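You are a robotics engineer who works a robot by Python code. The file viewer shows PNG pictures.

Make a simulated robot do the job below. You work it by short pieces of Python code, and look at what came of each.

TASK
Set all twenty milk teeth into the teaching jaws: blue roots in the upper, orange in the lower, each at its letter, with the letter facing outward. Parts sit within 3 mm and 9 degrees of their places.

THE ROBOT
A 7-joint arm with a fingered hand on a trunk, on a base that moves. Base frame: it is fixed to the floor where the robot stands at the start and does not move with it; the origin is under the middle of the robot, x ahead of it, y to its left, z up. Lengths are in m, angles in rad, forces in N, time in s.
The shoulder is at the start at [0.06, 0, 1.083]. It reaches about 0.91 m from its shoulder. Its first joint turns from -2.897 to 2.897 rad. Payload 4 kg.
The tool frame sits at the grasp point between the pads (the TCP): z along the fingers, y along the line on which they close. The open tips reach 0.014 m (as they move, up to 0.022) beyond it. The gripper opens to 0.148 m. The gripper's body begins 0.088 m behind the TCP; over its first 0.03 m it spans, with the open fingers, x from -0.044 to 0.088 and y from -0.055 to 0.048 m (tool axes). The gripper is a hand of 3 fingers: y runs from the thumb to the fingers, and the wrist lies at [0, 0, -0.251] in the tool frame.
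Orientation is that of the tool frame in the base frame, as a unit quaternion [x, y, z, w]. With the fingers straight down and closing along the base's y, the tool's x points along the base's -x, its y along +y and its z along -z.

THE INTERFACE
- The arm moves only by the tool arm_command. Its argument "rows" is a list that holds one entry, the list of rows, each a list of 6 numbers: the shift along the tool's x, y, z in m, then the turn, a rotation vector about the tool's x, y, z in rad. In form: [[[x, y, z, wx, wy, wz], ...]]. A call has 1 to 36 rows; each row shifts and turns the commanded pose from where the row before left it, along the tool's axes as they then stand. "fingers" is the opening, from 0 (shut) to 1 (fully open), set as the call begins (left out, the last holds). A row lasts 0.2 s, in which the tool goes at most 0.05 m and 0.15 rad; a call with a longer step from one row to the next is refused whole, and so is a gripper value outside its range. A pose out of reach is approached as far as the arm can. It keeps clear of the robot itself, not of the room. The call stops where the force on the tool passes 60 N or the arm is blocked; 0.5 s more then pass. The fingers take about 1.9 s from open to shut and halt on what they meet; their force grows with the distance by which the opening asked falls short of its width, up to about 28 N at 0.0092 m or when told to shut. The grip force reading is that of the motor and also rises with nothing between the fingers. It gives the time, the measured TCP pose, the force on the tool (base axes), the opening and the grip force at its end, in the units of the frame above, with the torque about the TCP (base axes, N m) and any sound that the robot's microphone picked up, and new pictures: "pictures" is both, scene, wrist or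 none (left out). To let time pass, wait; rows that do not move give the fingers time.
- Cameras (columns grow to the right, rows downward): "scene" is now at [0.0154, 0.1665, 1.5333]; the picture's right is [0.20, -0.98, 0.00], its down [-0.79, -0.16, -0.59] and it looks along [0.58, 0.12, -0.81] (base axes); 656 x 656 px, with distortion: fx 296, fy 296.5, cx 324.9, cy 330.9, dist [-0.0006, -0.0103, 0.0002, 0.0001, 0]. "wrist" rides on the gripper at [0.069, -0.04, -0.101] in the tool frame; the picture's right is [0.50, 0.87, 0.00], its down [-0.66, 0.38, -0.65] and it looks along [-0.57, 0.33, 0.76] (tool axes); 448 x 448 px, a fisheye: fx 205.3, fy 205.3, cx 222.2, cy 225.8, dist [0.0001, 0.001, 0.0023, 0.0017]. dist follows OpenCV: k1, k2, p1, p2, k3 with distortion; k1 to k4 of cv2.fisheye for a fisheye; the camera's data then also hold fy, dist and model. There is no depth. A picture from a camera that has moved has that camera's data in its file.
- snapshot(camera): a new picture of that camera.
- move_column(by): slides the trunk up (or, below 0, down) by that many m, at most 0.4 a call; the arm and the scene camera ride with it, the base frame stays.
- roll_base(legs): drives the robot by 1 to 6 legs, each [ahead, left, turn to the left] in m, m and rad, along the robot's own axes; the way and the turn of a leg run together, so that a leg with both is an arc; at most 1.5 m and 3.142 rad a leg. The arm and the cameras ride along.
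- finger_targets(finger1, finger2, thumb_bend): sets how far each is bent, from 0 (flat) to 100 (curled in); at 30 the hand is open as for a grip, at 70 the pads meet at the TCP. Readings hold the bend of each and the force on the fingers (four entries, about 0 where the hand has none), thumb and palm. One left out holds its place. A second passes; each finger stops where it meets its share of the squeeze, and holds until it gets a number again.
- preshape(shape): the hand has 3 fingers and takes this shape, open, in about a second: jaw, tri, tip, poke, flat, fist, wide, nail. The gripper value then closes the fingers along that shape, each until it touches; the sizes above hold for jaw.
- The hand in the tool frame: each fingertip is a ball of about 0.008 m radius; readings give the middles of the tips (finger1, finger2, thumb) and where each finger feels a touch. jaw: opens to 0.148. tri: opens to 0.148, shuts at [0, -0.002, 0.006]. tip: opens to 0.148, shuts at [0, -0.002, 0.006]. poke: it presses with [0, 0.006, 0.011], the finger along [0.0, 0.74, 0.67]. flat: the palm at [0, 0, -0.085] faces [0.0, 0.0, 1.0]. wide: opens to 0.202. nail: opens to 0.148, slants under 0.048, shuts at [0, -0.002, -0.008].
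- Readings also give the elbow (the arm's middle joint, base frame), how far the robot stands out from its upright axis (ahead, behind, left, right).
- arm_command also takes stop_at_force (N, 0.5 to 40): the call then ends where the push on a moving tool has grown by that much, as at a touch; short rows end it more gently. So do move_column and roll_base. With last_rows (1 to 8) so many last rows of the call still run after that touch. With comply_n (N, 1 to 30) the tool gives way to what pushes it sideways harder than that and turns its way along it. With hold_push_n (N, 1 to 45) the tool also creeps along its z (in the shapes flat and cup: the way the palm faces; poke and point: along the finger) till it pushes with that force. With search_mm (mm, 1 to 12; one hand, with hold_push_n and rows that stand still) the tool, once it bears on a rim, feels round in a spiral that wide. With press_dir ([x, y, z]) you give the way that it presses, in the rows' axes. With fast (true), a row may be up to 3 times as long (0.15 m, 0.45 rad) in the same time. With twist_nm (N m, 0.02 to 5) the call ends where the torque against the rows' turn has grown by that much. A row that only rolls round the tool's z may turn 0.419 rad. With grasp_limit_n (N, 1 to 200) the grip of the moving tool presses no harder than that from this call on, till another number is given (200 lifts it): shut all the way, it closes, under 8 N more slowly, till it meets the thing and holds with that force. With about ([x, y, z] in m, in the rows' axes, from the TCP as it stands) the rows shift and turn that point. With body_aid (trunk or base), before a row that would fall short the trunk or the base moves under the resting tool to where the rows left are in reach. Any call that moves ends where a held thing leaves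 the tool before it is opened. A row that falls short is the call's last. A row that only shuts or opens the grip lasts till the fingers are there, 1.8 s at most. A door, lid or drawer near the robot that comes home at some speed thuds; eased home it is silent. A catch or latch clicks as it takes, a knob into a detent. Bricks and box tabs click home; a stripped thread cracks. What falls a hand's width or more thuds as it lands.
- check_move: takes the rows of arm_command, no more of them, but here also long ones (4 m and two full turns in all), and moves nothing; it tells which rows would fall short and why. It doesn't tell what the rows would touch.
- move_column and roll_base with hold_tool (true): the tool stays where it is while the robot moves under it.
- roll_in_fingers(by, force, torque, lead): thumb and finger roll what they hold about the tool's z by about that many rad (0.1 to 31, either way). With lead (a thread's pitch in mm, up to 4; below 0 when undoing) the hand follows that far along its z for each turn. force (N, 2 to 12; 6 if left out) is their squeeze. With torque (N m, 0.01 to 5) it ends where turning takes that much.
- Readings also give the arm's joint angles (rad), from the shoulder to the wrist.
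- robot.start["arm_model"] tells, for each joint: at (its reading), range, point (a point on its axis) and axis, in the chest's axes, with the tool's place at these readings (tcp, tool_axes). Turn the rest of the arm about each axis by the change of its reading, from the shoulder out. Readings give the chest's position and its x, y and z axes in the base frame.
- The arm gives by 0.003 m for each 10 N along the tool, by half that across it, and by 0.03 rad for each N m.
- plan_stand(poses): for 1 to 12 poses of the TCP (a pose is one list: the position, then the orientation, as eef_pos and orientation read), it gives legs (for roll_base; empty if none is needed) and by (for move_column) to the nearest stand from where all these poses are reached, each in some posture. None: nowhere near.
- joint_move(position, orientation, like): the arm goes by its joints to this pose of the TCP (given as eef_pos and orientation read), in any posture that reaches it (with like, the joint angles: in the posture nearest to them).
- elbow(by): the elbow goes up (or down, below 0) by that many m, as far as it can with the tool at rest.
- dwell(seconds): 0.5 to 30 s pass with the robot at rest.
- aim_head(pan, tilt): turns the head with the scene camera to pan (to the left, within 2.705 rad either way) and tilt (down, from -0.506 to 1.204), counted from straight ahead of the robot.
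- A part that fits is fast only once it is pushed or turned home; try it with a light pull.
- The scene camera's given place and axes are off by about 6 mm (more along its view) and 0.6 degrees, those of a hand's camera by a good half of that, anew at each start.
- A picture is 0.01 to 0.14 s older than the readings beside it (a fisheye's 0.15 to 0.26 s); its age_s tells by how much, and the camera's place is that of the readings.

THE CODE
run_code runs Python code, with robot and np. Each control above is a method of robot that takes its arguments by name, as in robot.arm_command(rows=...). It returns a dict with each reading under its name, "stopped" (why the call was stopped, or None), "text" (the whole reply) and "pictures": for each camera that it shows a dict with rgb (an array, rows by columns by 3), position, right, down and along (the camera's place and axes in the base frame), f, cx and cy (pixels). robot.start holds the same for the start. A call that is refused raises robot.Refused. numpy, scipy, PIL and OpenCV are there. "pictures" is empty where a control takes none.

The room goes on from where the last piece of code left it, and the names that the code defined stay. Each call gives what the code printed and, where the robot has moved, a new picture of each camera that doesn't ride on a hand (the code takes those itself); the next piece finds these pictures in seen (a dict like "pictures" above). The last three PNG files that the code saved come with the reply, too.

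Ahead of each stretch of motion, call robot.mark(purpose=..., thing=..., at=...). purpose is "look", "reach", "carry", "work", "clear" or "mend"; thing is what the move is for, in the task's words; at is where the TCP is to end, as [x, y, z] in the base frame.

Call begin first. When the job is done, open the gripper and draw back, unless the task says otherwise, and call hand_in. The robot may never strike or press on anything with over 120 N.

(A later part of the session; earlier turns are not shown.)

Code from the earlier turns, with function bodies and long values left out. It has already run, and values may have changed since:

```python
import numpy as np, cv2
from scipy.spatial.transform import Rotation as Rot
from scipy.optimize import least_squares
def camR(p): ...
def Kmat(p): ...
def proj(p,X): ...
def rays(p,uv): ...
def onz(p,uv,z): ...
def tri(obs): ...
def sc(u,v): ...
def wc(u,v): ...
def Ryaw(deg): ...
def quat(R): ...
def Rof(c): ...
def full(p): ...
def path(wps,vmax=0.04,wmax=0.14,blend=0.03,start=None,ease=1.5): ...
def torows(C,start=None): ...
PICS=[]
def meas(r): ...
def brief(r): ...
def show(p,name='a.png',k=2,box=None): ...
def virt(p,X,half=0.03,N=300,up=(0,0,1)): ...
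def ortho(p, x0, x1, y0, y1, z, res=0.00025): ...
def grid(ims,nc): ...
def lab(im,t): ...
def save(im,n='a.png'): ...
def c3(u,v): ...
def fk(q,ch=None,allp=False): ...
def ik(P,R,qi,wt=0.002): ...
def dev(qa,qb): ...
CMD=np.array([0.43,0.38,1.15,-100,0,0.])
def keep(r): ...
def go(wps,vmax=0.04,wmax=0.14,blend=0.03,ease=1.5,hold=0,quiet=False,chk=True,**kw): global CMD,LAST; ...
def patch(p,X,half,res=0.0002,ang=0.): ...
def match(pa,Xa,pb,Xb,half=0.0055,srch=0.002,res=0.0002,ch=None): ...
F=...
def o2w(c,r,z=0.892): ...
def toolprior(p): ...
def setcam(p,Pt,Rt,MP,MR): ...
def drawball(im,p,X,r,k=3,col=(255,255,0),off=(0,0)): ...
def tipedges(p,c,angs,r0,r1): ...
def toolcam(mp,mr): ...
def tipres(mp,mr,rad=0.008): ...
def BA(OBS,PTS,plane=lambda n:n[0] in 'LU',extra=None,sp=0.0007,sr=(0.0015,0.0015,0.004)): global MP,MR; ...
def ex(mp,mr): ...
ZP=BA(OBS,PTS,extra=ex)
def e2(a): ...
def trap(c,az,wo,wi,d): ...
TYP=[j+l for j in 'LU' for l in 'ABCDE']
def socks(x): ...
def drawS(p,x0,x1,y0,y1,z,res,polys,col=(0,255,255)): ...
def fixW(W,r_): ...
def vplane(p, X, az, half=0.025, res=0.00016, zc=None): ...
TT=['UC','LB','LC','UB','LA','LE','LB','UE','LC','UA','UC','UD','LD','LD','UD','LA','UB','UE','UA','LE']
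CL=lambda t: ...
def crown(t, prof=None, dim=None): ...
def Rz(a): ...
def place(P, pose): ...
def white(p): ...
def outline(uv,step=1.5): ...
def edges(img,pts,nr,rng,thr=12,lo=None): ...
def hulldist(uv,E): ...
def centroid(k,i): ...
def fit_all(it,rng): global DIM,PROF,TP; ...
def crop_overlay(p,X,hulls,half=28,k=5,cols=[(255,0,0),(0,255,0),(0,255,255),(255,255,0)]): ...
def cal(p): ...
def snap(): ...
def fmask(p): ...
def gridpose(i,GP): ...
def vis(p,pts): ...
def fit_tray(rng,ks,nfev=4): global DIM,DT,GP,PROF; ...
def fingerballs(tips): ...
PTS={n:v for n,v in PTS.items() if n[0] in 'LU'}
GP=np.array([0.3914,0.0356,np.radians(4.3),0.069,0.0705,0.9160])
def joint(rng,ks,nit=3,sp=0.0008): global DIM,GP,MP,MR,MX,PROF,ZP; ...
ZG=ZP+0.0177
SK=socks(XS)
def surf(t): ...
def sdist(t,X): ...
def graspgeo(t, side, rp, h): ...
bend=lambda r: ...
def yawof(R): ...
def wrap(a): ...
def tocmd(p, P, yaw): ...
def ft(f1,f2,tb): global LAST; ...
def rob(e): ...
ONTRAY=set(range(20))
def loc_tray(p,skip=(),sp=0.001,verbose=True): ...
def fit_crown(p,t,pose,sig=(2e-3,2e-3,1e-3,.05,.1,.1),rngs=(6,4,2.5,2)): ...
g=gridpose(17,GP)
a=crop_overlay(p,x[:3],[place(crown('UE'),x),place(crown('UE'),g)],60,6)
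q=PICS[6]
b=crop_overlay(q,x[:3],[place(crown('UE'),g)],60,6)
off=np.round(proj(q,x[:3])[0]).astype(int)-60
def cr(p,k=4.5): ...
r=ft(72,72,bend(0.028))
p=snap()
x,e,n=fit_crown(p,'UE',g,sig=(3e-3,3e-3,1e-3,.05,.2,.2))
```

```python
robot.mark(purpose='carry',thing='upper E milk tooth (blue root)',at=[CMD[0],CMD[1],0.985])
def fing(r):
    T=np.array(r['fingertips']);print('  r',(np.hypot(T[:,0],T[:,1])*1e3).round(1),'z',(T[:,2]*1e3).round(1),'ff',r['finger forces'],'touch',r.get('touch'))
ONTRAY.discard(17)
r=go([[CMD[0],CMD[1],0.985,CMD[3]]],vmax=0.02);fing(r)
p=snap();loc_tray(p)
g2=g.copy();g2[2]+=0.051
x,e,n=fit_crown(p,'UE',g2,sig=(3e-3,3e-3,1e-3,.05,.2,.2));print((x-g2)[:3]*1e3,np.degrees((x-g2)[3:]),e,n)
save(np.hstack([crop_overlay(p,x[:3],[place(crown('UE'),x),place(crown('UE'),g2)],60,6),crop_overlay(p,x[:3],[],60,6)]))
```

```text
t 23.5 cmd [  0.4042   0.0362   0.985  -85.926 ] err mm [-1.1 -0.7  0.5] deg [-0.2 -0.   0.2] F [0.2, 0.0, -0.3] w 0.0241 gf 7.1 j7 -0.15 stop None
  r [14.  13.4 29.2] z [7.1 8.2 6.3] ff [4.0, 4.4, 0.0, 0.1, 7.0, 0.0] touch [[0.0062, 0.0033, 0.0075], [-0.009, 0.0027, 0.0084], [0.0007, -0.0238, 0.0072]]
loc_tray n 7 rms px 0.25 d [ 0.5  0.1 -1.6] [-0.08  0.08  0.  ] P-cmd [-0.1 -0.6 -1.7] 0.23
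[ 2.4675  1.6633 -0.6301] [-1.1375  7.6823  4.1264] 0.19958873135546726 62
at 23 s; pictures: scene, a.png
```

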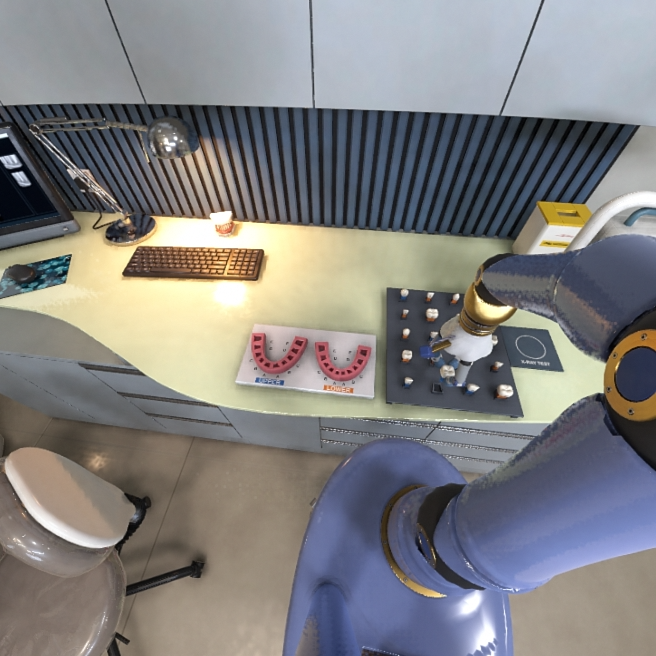

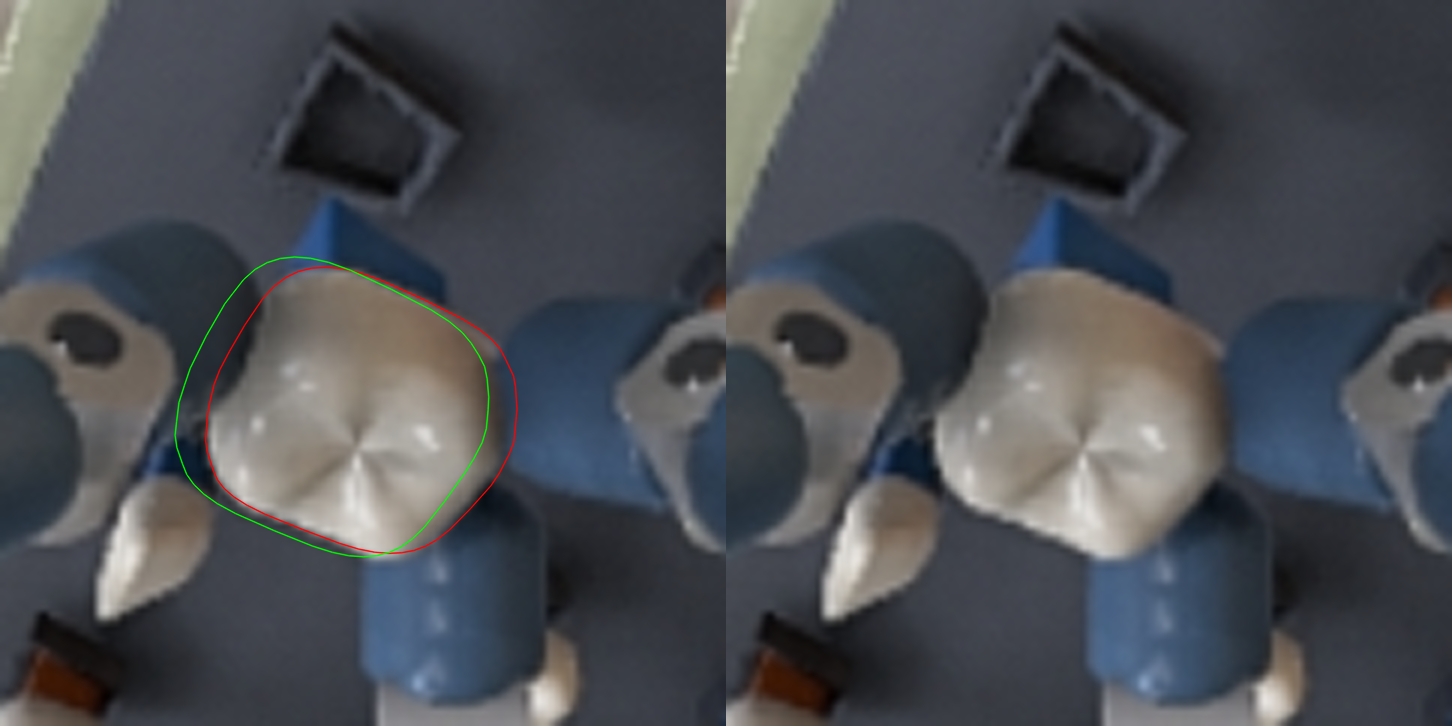

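```python
SD={t:np.array([SK[t+'l'][k] for k in('wo','wi','d')]) for t in TYP}
RP=np.array([0.0016,0.78,0.0205,0.0])  # inset from the socket mouth, scale at the tip, length, x shift
def inset(t,m):
    wo,wi,d=SD[t];sl=(wo-wi)/2/d;ms=m*np.hypot(1,sl)
    return wo-2*m*sl-2*ms,wi+2*m*sl-2*ms,d-2*m
def root(t,rp=None,z0=0.,z1=None):
    rp=RP if rp is None else rp;T=trap(np.array([rp[3],0.]),0.,*inset(t,rp[0]));z1=-rp[2] if z1 is None else z1
    return np.vstack([np.c_[T*(1+(rp[1]-1)*(-z/rp[2])),np.full(4,z)] for z in(z0,z1)])
def colour(p,t):
    im=p['rgb'].astype(float)
    return (im[...,0]-im[...,2]) if t[0]=='L' else (im[...,2]-im[...,0])
ims=[]
for k,i in [(6,13),(6,12),(6,10),(6,18),(6,8),(6,9),(5,12),(5,8),(1,8),(1,9),(2,8),(0,13),(0,15),(0,10),(0,16)]:
    g_=gridpose(i,GP);ims.append(lab(crop_overlay(PICS[k],g_[:3]-[0,0,0.005],[place(root(TT[i]),g_)],24,6),f'{k}:{i}'))
save(grid(ims,5))
save(np.hstack([drawS(PICS[-1],0.37,0.41,0.015,0.055,z,0.00008,[trap(g[:2],g[3],*inset('UE',0.0016))]) for z in (0.899,0.902,0.905)]),'b.png')
```

```text
at 23 s; pictures: a.png, b.png
```

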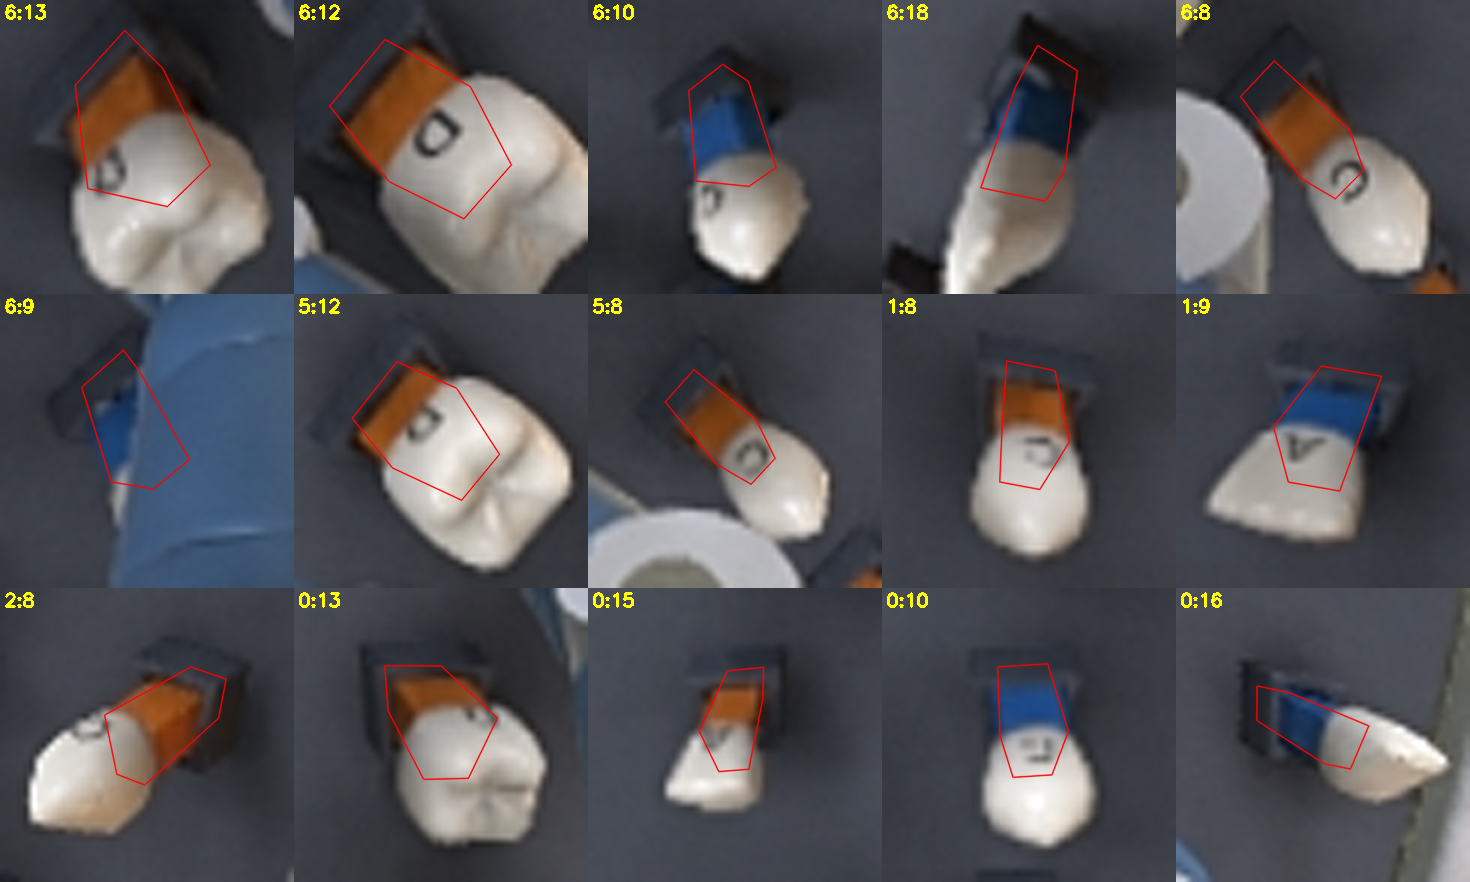

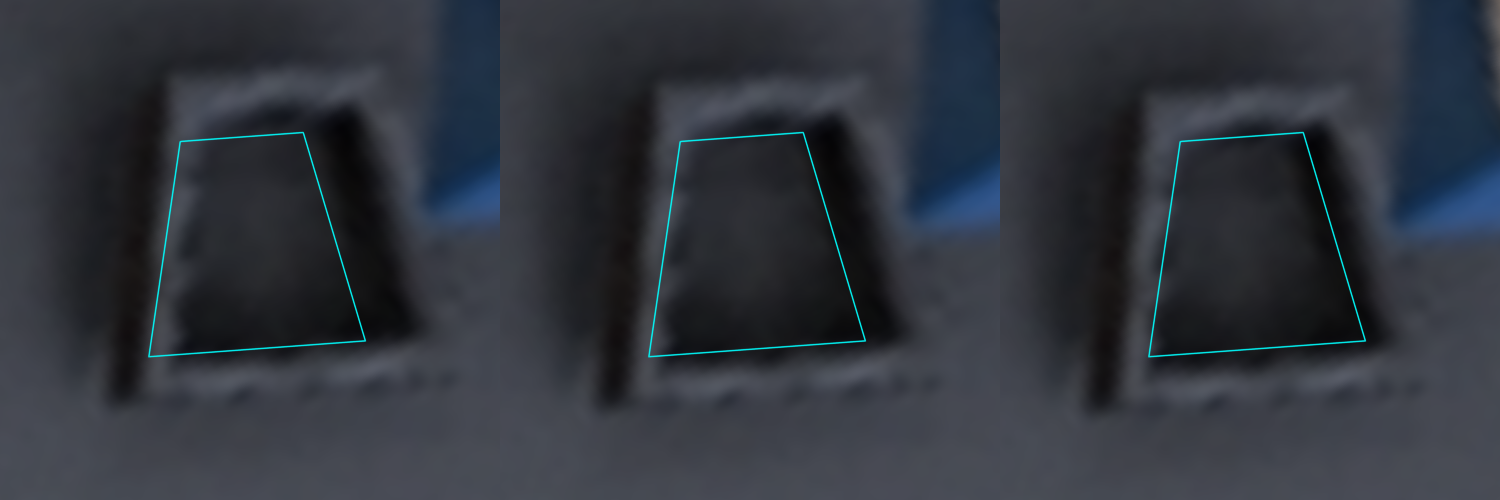

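```python
def chroma(p,t):
    key='ch'+t[0]
    if key not in p:
        im=p['rgb'].astype(float);s_=im.sum(2)+30
        p[key]=300*((im[...,0]-im[...,2])/s_ if t[0]=='L' else (im[...,2]-im[...,0])/s_)
    return p[key]
RP=np.array([0.0015,0.95,0.0205,0.0])
RV=[(k,i) for k in (0,1,2,5,6) for i in range(20) if i!=17 and np.linalg.norm(gridpose(i,GP)[:3]-PICS[k]['position'])<0.25 and np.linalg.norm(proj(PICS[k],gridpose(i,GP)[:3])[0]-224)<200]
for it in range(2):
    ED=[]
    for k,i in RV:
        p=PICS[k];g_=gridpose(i,GP);t=TT[i];pts,nr=outline(proj(p,place(root(t,z0=0.002,z1=-0.011),g_)),0.7)
        v=proj(p,[g_[:3],g_[:3]-[0,0,0.01]]);v=(v[1]-v[0]);v/=np.linalg.norm(v)
        E_,ok=edges(colour(p,t),pts,nr,2,thr=8);ok&=vis(p,pts)&(np.abs(nr@v)<0.25)&(hulldist(proj(p,place(crown(t),g_)),pts)>1.0);ED.append(E_[ok])
    def f(x):
        rp=np.array([x[0],x[1],0.0205,x[2]])
        return np.concatenate([rob(hulldist(proj(PICS[k],place(root(TT[i],rp),gridpose(i,GP))),E_)/0.4) for (k,i),E_ in zip(RV,ED) if len(E_)])
    o=least_squares(f,RP[[0,1,3]],x_scale=[1e-3,0.1,1e-3]);RP[[0,1,3]]=o.x;print(RP,len(o.fun),o.fun.std()*0.4,np.sqrt(np.diag(np.linalg.inv(o.jac.T@o.jac))))
p=PICS[-1];c=np.round(proj(p,x[:3])[0]).astype(int)
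# star height above the crown base
print({n:PTS[n][2]-GP[5] for n in('t17','t14','t13','t12')})
def px6(u,v): return c-60+(np.array([u,v])+.5)/6-.5
star=px6(1084-726,453);c1=px6(1059-726,196);c2=px6(1172-726,275)
def f(y,L):
    rp=RP.copy();rp[2]=L;Rt=proj(p,place(root('UE',rp),y))[4:]
    pts,nr=outline(proj(p,place(crown('UE'),x)),1.2);E_,ok=edges(white(p),pts,nr,2,thr=10);E_=E_[ok&vis(p,pts)]
    return np.r_[(y-g2)/np.array([3e-3,3e-3,1.5e-3,.05,.2,.2]),rob(hulldist(proj(p,place(crown('UE'),y)),E_)/0.6),(proj(p,place(np.array([[0,0,0.0133]]),y))[0]-star)/0.4,(Rt[0]-c1)/0.5,(Rt[3]-c2)/0.5]
for L in (0.017,0.0185,0.0205,0.022):
    o=least_squares(f,x,args=(L,),x_scale=1e-3);print(L,o.cost,(o.x-g2)[:3]*1e3,np.degrees((o.x-g2)[3:]),o.fun[-6:])
o=least_squares(f,x,args=(0.0205,),x_scale=1e-3);y=o.x
save(crop_overlay(p,x[:3],[place(crown('UE'),y),place(root('UE'),y)],60,8))
```

```text
[0.0013 0.9476 0.0205 0.0001] 265 0.2637998797520153 [0.     0.0171 0.0001]
[0.0013 0.9508 0.0205 0.0001] 282 0.2616356601826422 [0.     0.0162 0.0001]
{'t17': np.float64(0.013247512398105954), 't14': np.float64(0.012271677580013018), 't13': np.float64(0.012052968554825738), 't12': np.float64(0.011542298364952908)}
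0.017 6.147738771163537 [ 2.7281  0.5494 -1.8234] [-0.3212  4.2858  4.5149] [ 0.2284 -0.917   0.5781 -0.8513 -0.1445  0.1868]
0.0185 8.231174561494248 [ 3.0366  0.1202 -2.2055] [0.4679 2.6484 3.3169] [ 0.2967 -1.5636  0.6901 -0.9668 -0.2018 -0.1507]
0.0205 11.911332020576031 [ 3.3613 -0.3315 -2.5475] [1.4247 0.6493 1.8904] [ 0.3641 -2.3863  0.8084 -0.9462 -0.3094 -0.494 ]
0.022 14.954553000324916 [ 3.5466 -0.5852 -2.6906] [ 1.9413 -0.6935  0.9781] [ 0.426  -2.9389  0.9293 -0.8973 -0.4233 -0.6863]
at 23 s; pictures: a.png
```

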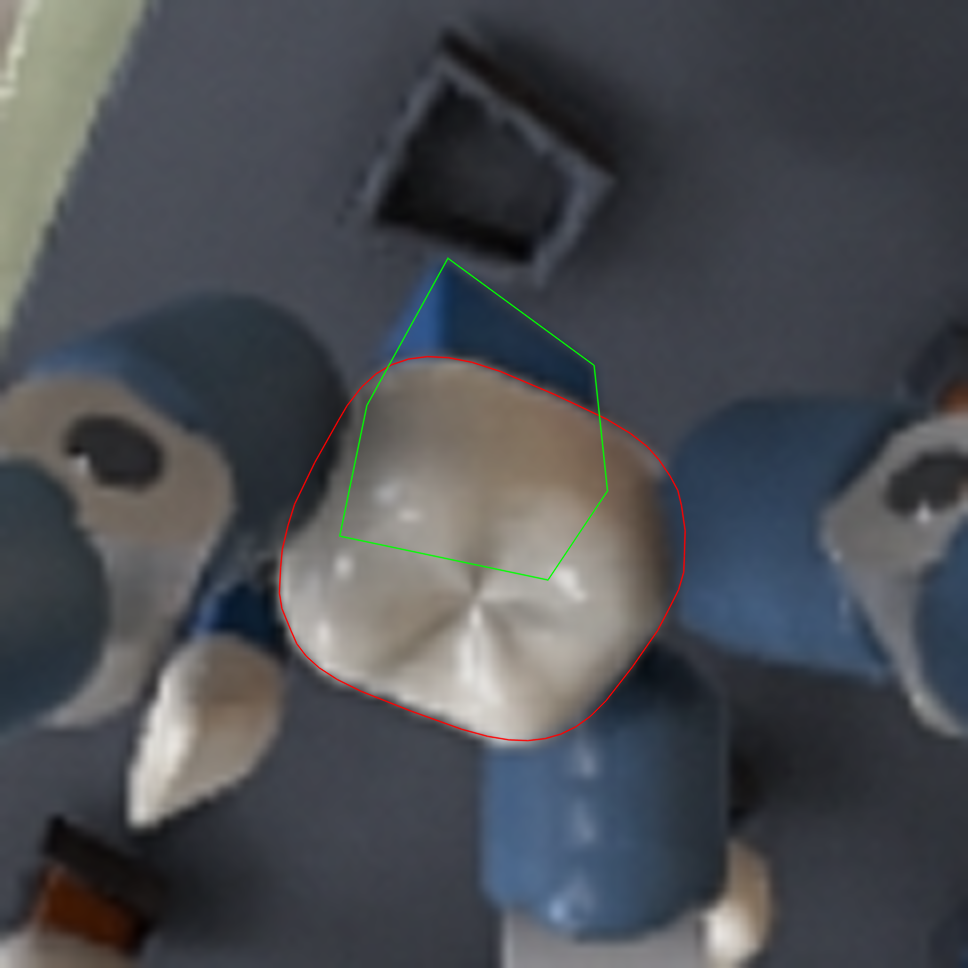

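```python
RP[2]=0.0205;LV=0.018
def poseR(x): return Rot.from_rotvec([x[4],x[5],0]).as_matrix()@Rz(x[3])
def R2c(R,near):
    z=-R[:,2];ax=np.cross([0,0,1.],z);sn=np.linalg.norm(ax);rv=ax/max(sn,1e-12)*np.arcsin(sn);R1=Rot.from_rotvec(-rv).as_matrix()@R
    return [near+wrap(yawof(R1)-near),*np.degrees(rv[:2])]
o=least_squares(f,x,args=(LV,),x_scale=1e-3);y=o.x
HR=p['R'].T@poseR(y);HPt=p['R'].T@(y[:3]-p['P']);print(HPt,np.degrees((y-g2)[3:]))
def toolfor(sn,z,near):
    S_=SK[sn];R=Rz(S_['az'])@HR.T;return np.r_[np.r_[S_['c'],z]-R@HPt,R2c(R,near)],R
tgt,_=toolfor('UEr',ZG+0.0205+0.005,-6);print(tgt)
robot.mark(purpose='carry',thing='upper E milk tooth (blue root)',at=tgt[:3].tolist())
up=tgt.copy();up[2]=0.985
r=go([up,tgt],blend=0.035);fing(r)
p=snap();show(p,'a.png',3)
```

```text
[ 0.0005 -0.0105  0.0149] [0.2404 3.1749 3.6958]
[ 0.4502  0.3866  0.9493 -5.713   3.0625 -3.9579]
t 26.5 cmd [ 0.4502  0.3866  0.9493 -5.713 ] err mm [ 0.7 -0.7 -0.5] deg [-0.   0.1 -0. ] F [-0.2, 0.1, 0.2] w 0.0241 gf 7.9 j7 -0.761 stop None
  r [14.  13.4 29.2] z [7.1 8.2 6.3] ff [3.9, 4.3, 0.0, 0.0, 6.8, 0.0] touch [[0.0074, 0.004, 0.0068], [-0.0089, 0.0031, 0.0086], [0.0, -0.0245, 0.007]]
at 26 s; pictures: scene, a.png
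```

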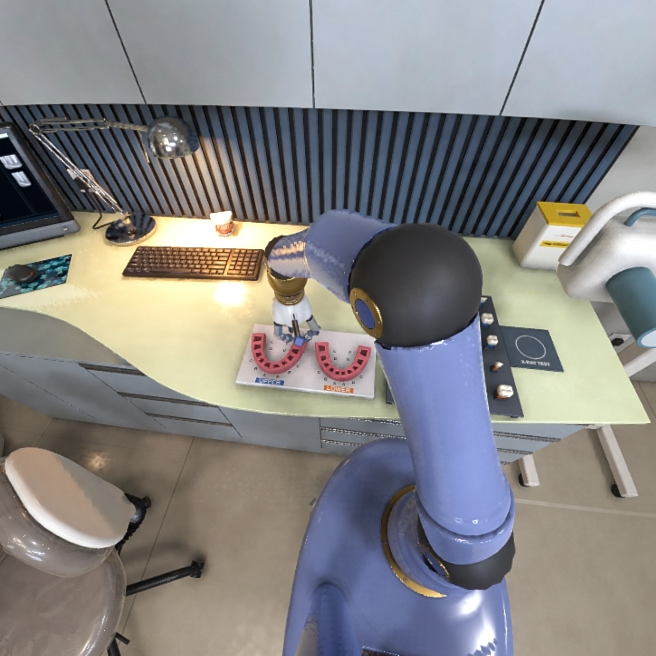

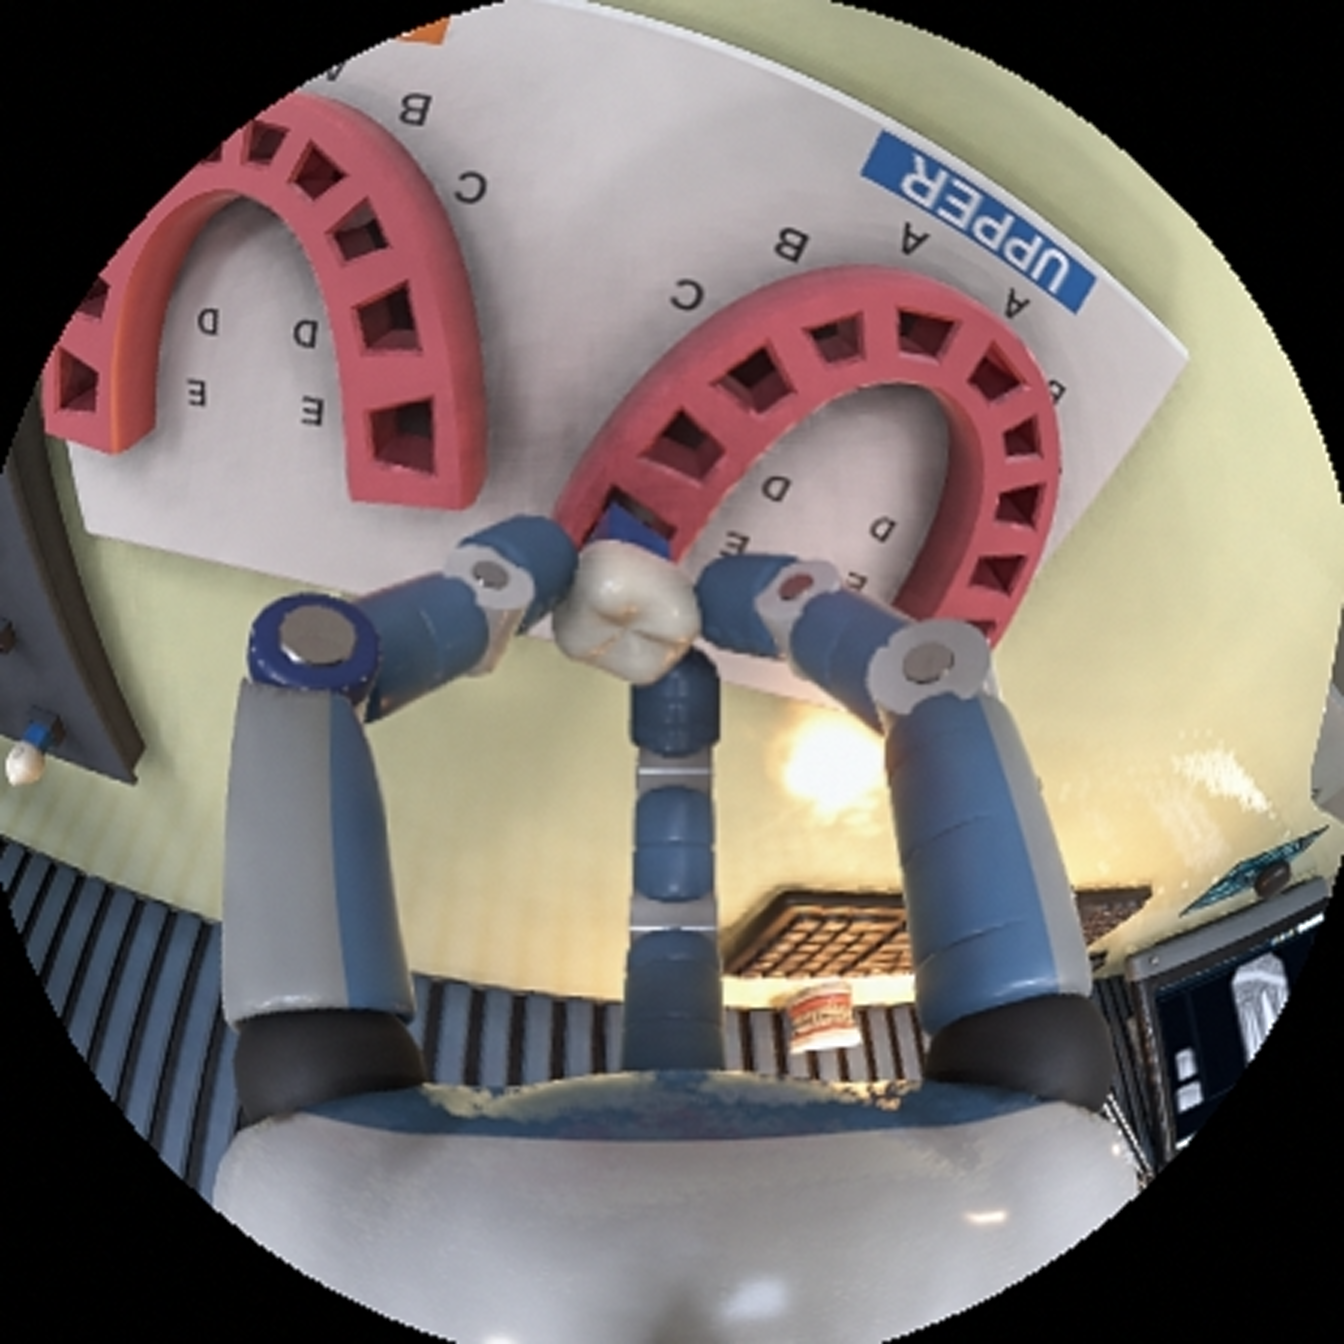

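```python
TPL=[]
for n,d in F.items():
    k=list(d)[0];TPL.append((n,k,onz(PICS[k],proj(PICS[k],PTS[n]),ZP)[0],0.005 if n[1] not in 'OP' else 0.007))
for n,uv in {'UEl':(798,300),'UDl':(709,297),'UCl':(551,122),'UBl':(460,190)}.items(): TPL.append((n,4,onz(PICS[4],c3(*uv),ZP)[0],0.0045))
TPL=[(n,(4 if n in('UEr','UDr') else k),X,h) for n,k,X,h in TPL]
def loc_plate(p,sp=0.001,verbose=True,srch=0.004):
    P0_,R0_=p['P'].copy(),p['R'].copy();x=np.zeros(6)
    def setp(x): setcam(p,P0_+x[:3],Rot.from_rotvec(x[3:]).as_matrix()@R0_,MP,MR)
    for sr in (srch,0.0016):
        M=[]
        for n,k,X,h in TPL:
            uv=proj(p,X+np.array([[0,0,0],[h,h,0],[h,-h,0],[-h,h,0],[-h,-h,0]])*0.7)
            if np.linalg.norm(uv-224,axis=1).max()>222 or not vis(p,uv).all() or np.linalg.norm(X-p['position'])>0.26: continue
            Xb,sc_=match(PICS[k],X,p,X,half=h,srch=sr)
            if sc_>0.84: M.append((n,X,proj(p,Xb)[0]))
        def f(x):
            setp(x);return np.concatenate([x/np.array([sp]*3+[1.5e-3,1.5e-3,6e-3])]+[rob((proj(p,X)[0]-uv)/0.25) for n,X,uv in M])
        o=least_squares(f,x,x_scale=1e-3,max_nfev=15);x=o.x;setp(x)
    if verbose: print('loc_plate n',len(M),'rms px',(o.fun[6:].std()*0.25).round(2) if M else None,'d',(x[:3]*1e3).round(1),np.degrees(x[3:]).round(2),'P-cmd',((p['P']-p['cmd'][:3])*1e3).round(1),np.degrees(Rot.from_matrix(p['R']@Rof(p['cmd']).T).as_rotvec()).round(2))
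    return len(M)
loc_plate(p)
def held(p,P): return (P@HR.T+HPt)@p['R'].T+p['P']
def vroot(t): return root(t,z1=-LV)
def lines(im,p,c,half,k,P,col):
    uv=proj(p,P);cv2.polylines(im,[np.round((((uv-(c-half))+.5)*k-.5)*8).astype(np.int32)],True,col,1,cv2.LINE_AA,3)
def viewheld(p,t,sn=None,half=50,k=7):
    X=held(p,np.array([[0,0,-0.004]]))[0];im=crop_overlay(p,X,[held(p,crown(t)),held(p,vroot(t))],half,k);c=np.round(proj(p,X)[0]).astype(int)
    if sn:
        for n,S_ in SK.items(): lines(im,p,c,half,k,np.c_[trap(**S_),np.full(4,ZG)],(0,255,255))
    return np.hstack([im,crop_overlay(p,X,[],half,k)])
save(viewheld(p,'UE','UEr'))
print(held(p,np.array([[0,0,-0.0205],[0,0,0]]))-np.r_[SK['UEr']['c'],ZG])
```

```text
loc_plate n 14 rms px 0.09 d [-1.5  1.4  0.6] [ 0.02 -0.02 -0.22] P-cmd [-0.8  0.2 -0.1] [-0.06  0.14 -0.16]
[[-0.0009  0.0002  0.0049]
 [-0.0009  0.0002  0.0254]]
at 26 s; pictures: a.png
```

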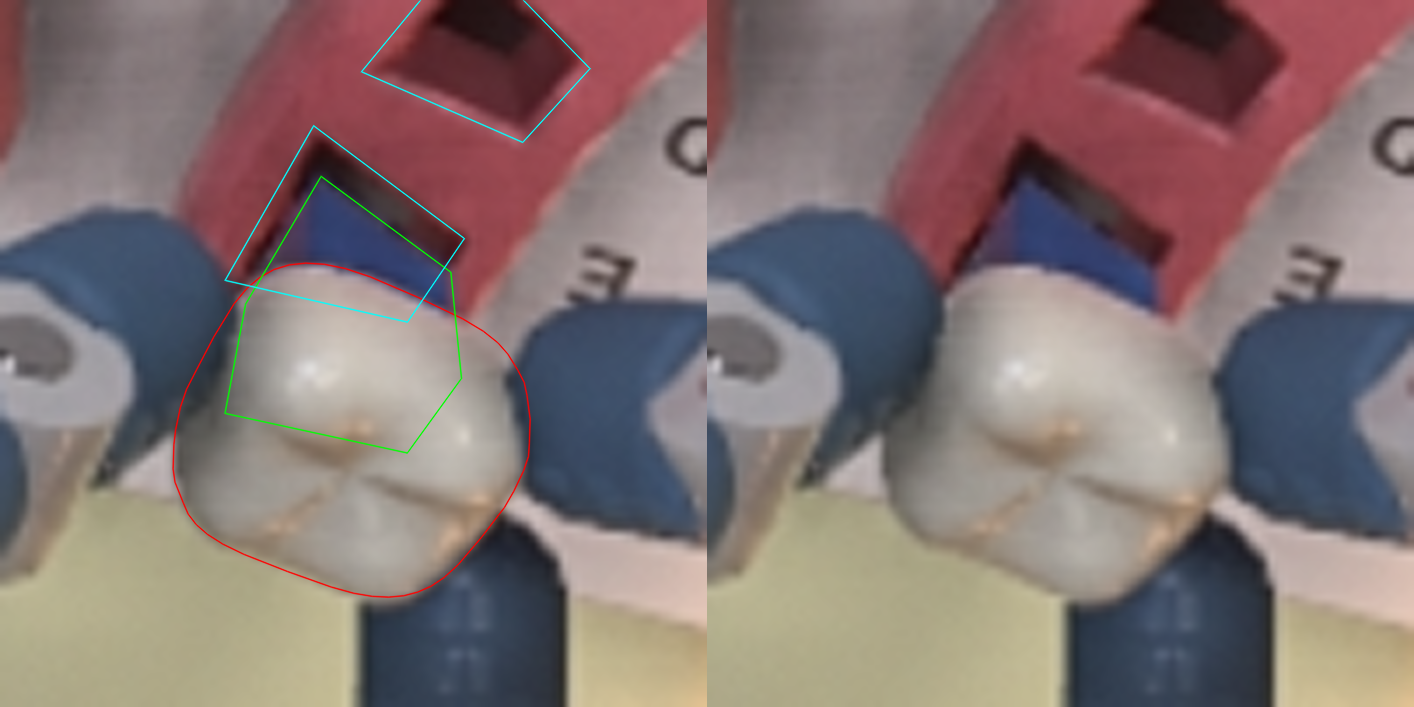

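```python
def cmdfor(p,sn,z):
    t_,R=toolfor(sn,z,p['cmd'][3]);dR=Rof(p['cmd'])@p['R'].T
    return np.r_[p['cmd'][:3]+t_[:3]-p['P'],R2c(dR@R,p['cmd'][3])]
def sync(r):
    # after a stop: take the commanded pose from where the arm stands
    global CMD
    Pf,Rf=fk(r['joint angles']);CMD[:3]=(2*Pf+np.array(r['eef_pos']))/3
a=cmdfor(p,'UEr',ZG+0.0205+0.002);b=cmdfor(p,'UEr',ZG+0.003);print(a,b)
robot.mark(purpose='carry',thing='upper E milk tooth (blue root)',at=b[:3].tolist())
r=go([a,b],vmax=0.0028,blend=0.001,ease=0.5,stop_at_force=4);fing(r);print(r['text'])
p=snap();loc_plate(p);save(viewheld(p,'UE','UEr'))
print(held(p,np.array([[0,0,-0.0205],[0,0,0]]))-np.r_[SK['UEr']['c'],ZG])
```

```text
[ 0.4511  0.3864  0.9464 -5.5517  3.1345 -4.0883] [ 0.4511  0.3864  0.9269 -5.5517  3.1345 -4.0883]
t 27.9 cmd [ 0.4511  0.3864  0.9269 -5.5517] err mm [ 0.5  1.  13.1] deg [-0.1  0.4 -0.2] F [-0.3, 1.0, -0.6] w 0.018 gf 0.1 j7 -0.761 stop stopped in row 5: the held thing left the tool; the commanded pose is now the measured one
  r [ 8.   9.  27.4] z [5.  6.  5.9] ff [0.0, 0.0, 0.0, 0.0, 0.1, 0.1] touch None
time: 27.9
eef_pos: [0.4516, 0.3874, 0.94]
orientation: [0.05, 0.998, 0.028, 0.031]
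contact_force: [-0.3, 1.0, -0.6]
wrist_torque: [-0.01, 0.02, -0.04]
width: 0.018
grasp_force: 0.1
shape: fingers
bend: [70.0, 70.0, 60.0]
finger forces: [0.0, 0.0, 0.0, 0.0, 0.1, 0.1]
fingertips: [[0.0072, 0.0036, 0.005], [-0.0083, 0.0036, 0.006], [0.0005, -0.0274, 0.0059]]
joint angles: [-0.826, 0.473, -0.094, 1.784, 0.051, 0.803, -0.761]
elbow: [0.2265, 0.193, 1.3665]
joints allow a turn about the tool's z of: [4.538, -3.142]
trunk travel left (down, up): [-0.518, 0.072]
robot x, y, heading: [0.0366, 0.0581, 0.0]
stands out: [0.462, 0.324, 0.372, 0.307]
chest position: [0.0402, 0.0618, 1.0831]
chest axes: [[1.0, 0.0, -0.0001], [0.0, 1.0, -0.0002], [0.0001, 0.0002, 1.0]]
head pan, tilt: [0.204, 0.935]
stopped in row 5: the held thing left the tool; the commanded pose is now the measured one
loc_plate n 14 rms px 0.1 d [-1.   0.7 -0. ] [-0.08 -0.05 -0.09] P-cmd [-0.5  0.9 13.3] [-0.03  0.23 -0.27]
[[ 0.0003  0.0007 -0.0041]
 [ 0.0003  0.0007  0.0164]]
at 28 s; pictures: scene, a.png
```

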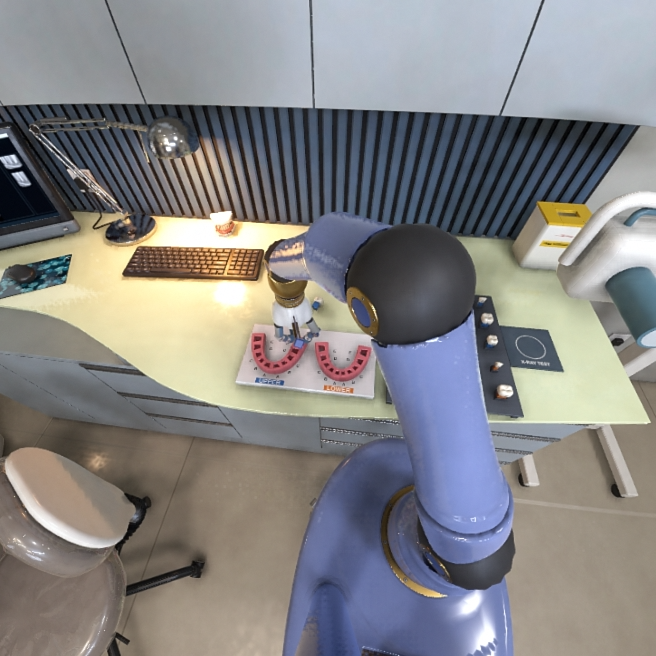

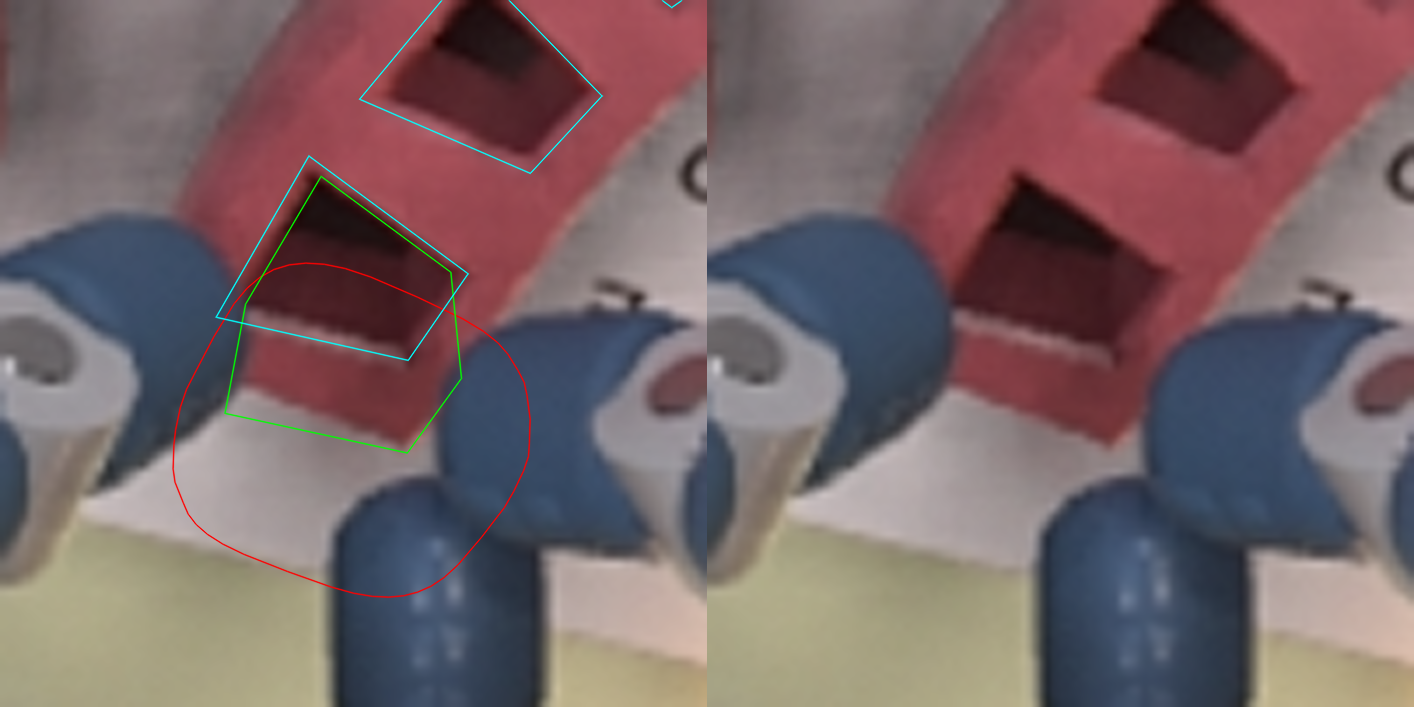

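```python
sync(r);CMD[:3]=p['P']+[0.0005,-0.0003,0];print(CMD)
show(p,'a.png',3)
S=seen['scene'];save(cv2.resize(S['rgb'][270:400,230:390],None,fx=7,fy=7,interpolation=cv2.INTER_CUBIC),'b.png')
print(onz(S,[(316,303)],0.885))
```

```text
[ 0.4511  0.387   0.9403 -5.5517  3.1345 -4.0883]
[[0.6168 0.3692 0.885 ]]
at 28 s; pictures: a.png, b.png
```

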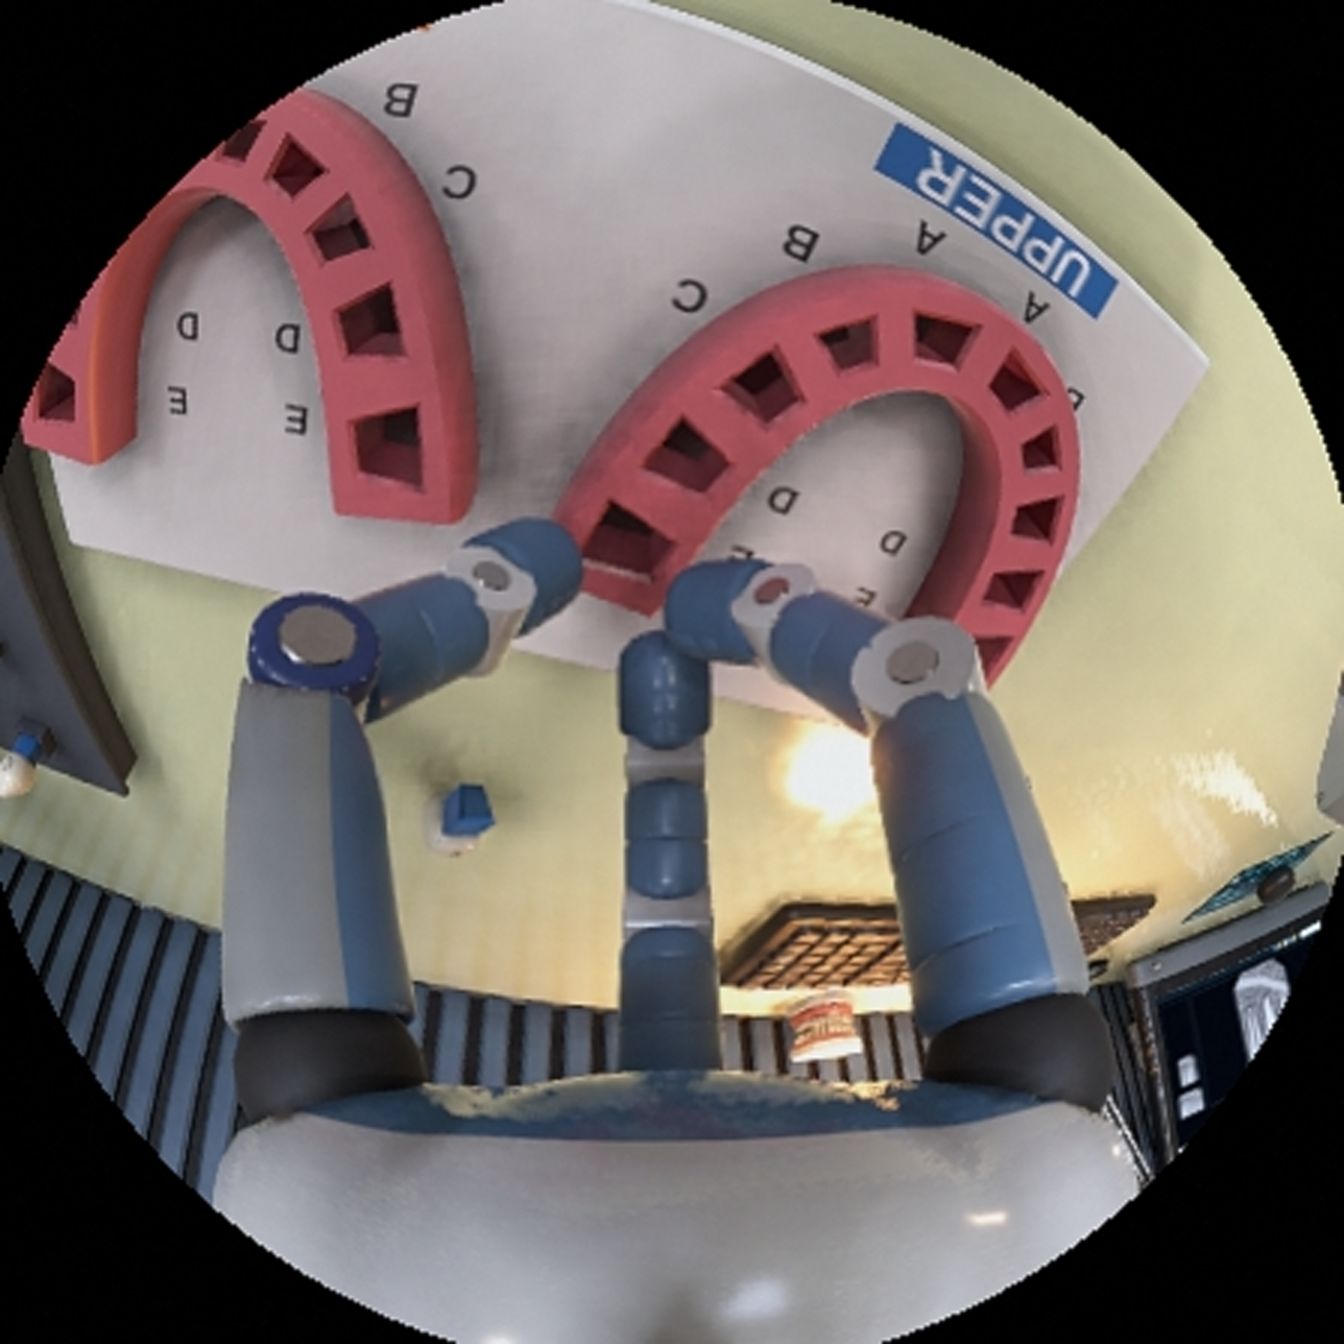

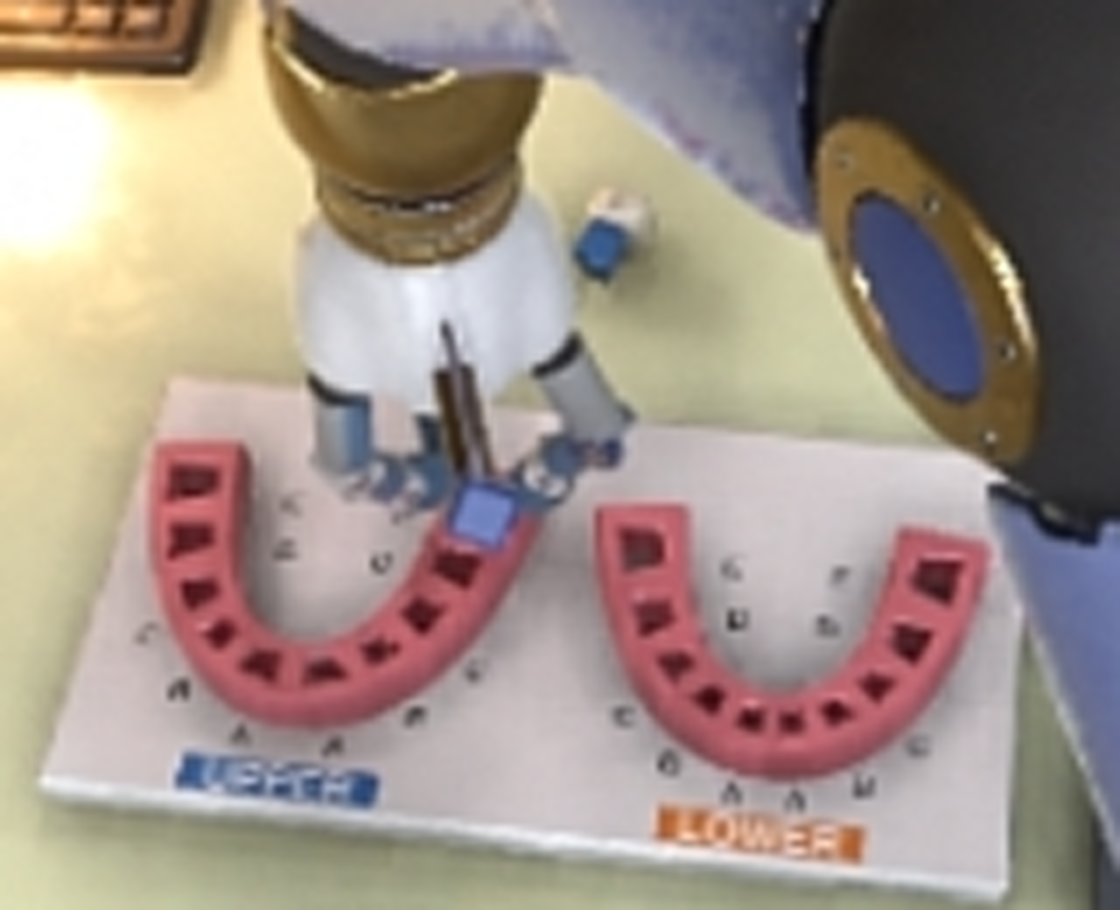

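```python
p2=snap();setcam(p2,p['P'],p['R'],MP,MR)
S=robot.snapshot(camera='scene')['pictures']['scene']
# scene camera correction from plate points seen in it
def s7(u,v): return np.array([230+(u+.5)/7-.5,270+(v+.5)/7-.5])
SP=[('LEl',(733,570)),('LDl',(737,620)),('LEr',(838,577)),('LDr',(826,627)),('LCl',(622,717)),('LBl',(668,765)),('LAl',(733,793)),('LAr',(795,801)),('LBr',(863,788)),('LCr',(916,747)),('UCr',(476,672)),('UBr',(414,716)),('UAr',(333,748)),('UAl',(240,735)),('UDr',(381,563))]
TX={n:X for n,k,X,h in TPL};SP+=[('UCl',(147,635)),('UBl',(178,690)),('UDl',(286,549)),('UEl',(290,503))]
def scam(S,x):
    q=dict(S);q['position']=S['position']+x[:3];q['right'],q['down'],q['along']=(Rot.from_rotvec(x[3:]).as_matrix()@camR(S)).T;return q
o=least_squares(lambda x:np.r_[x[:3]/0.005,x[3:]/0.01,np.ravel([(proj(scam(S,x),TX[n])[0]-s7(*uv))/0.3 for n,uv in SP])],np.zeros(6),x_scale=1e-3);SX=o.x;print(SX,o.fun[6:].std()*.3)
Sc=scam(S,SX)
print('crown',tri([(Sc,s7(620,215)),(p2,c3(455,826))]));print('root end',tri([(Sc,s7(598,258)),(p2,c3(478,810))]))
save(np.hstack([virt(p,[0.61,0.36,0.89],0.04,500),virt(p2,[0.61,0.36,0.89],0.04,500),virt(Sc,[0.61,0.36,0.89],0.04,500)]))
```

```text
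[-0.0032  0.0017  0.0022  0.0005  0.0084 -0.0073] 0.2115063254056682
crown (array([0.6015, 0.3598, 0.9051]), [array([-0.4, -0.2]), array([-0.9, -0.5])])
root end (array([0.5722, 0.3639, 0.9119]), [array([-1. , -0.4]), array([-2.3, -1.3])])
at 28 s; pictures: a.png
```

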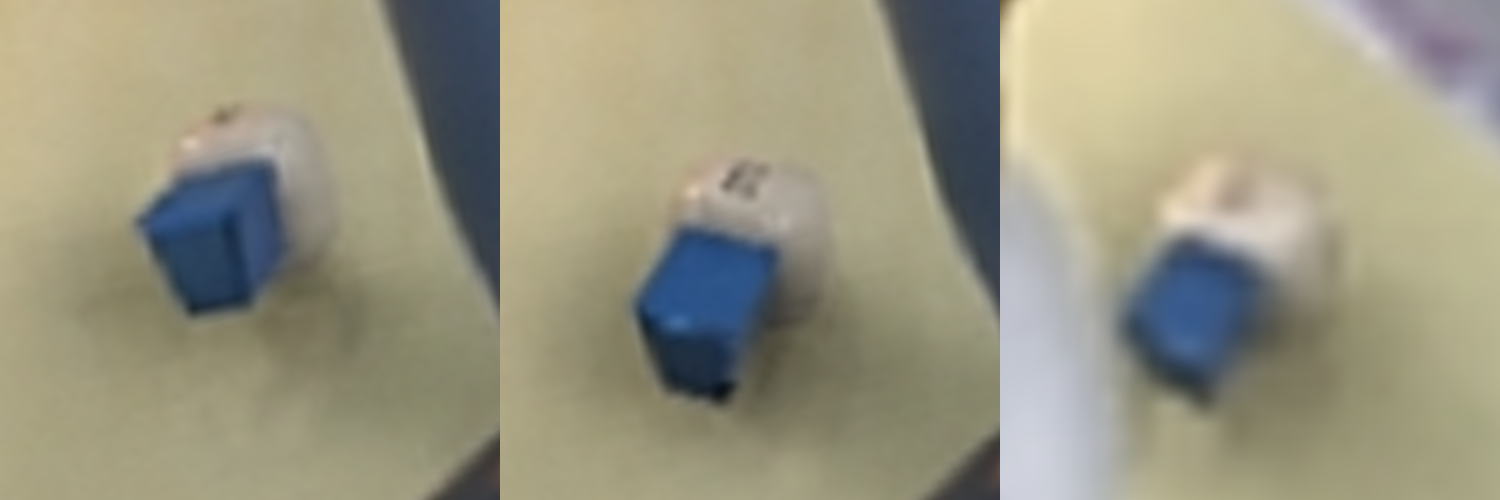

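```python
robot.mark(purpose='mend',thing='dropped upper E milk tooth',at=[0.615,0.36,0.925])
r=go([[0.46,0.386,0.968,0,1.5,-2],[0.56,0.37,0.965,45,0,0],[0.615,0.36,0.925,75,0,0]],blend=0.04,fingers=0.5);fing(r)
p=snap();loc_plate(p);show(p,'a.png',3)
```

```text
t 30.9 cmd [ 0.615  0.36   0.925 75.   ] err mm [ 0.5 -1.6 -0.8] deg [-0.   0.3 -0.4] F [0.0, 0.2, 0.5] w 0.0739 gf 0.1 j7 -2.258 stop None
  r [45.1 44.7 44.4] z [5.7 4.7 6. ] ff [0.0, 0.0, 0.0, 0.0, 0.1, 0.0] touch None
loc_plate n 2 rms px 0.08 d [-0.6  1.6  0.7] [ 0.    0.02 -0.59] P-cmd [ 0.1 -0.1  0.6] [-0.1   0.5  -0.89]
at 31 s; pictures: scene, a.png
```

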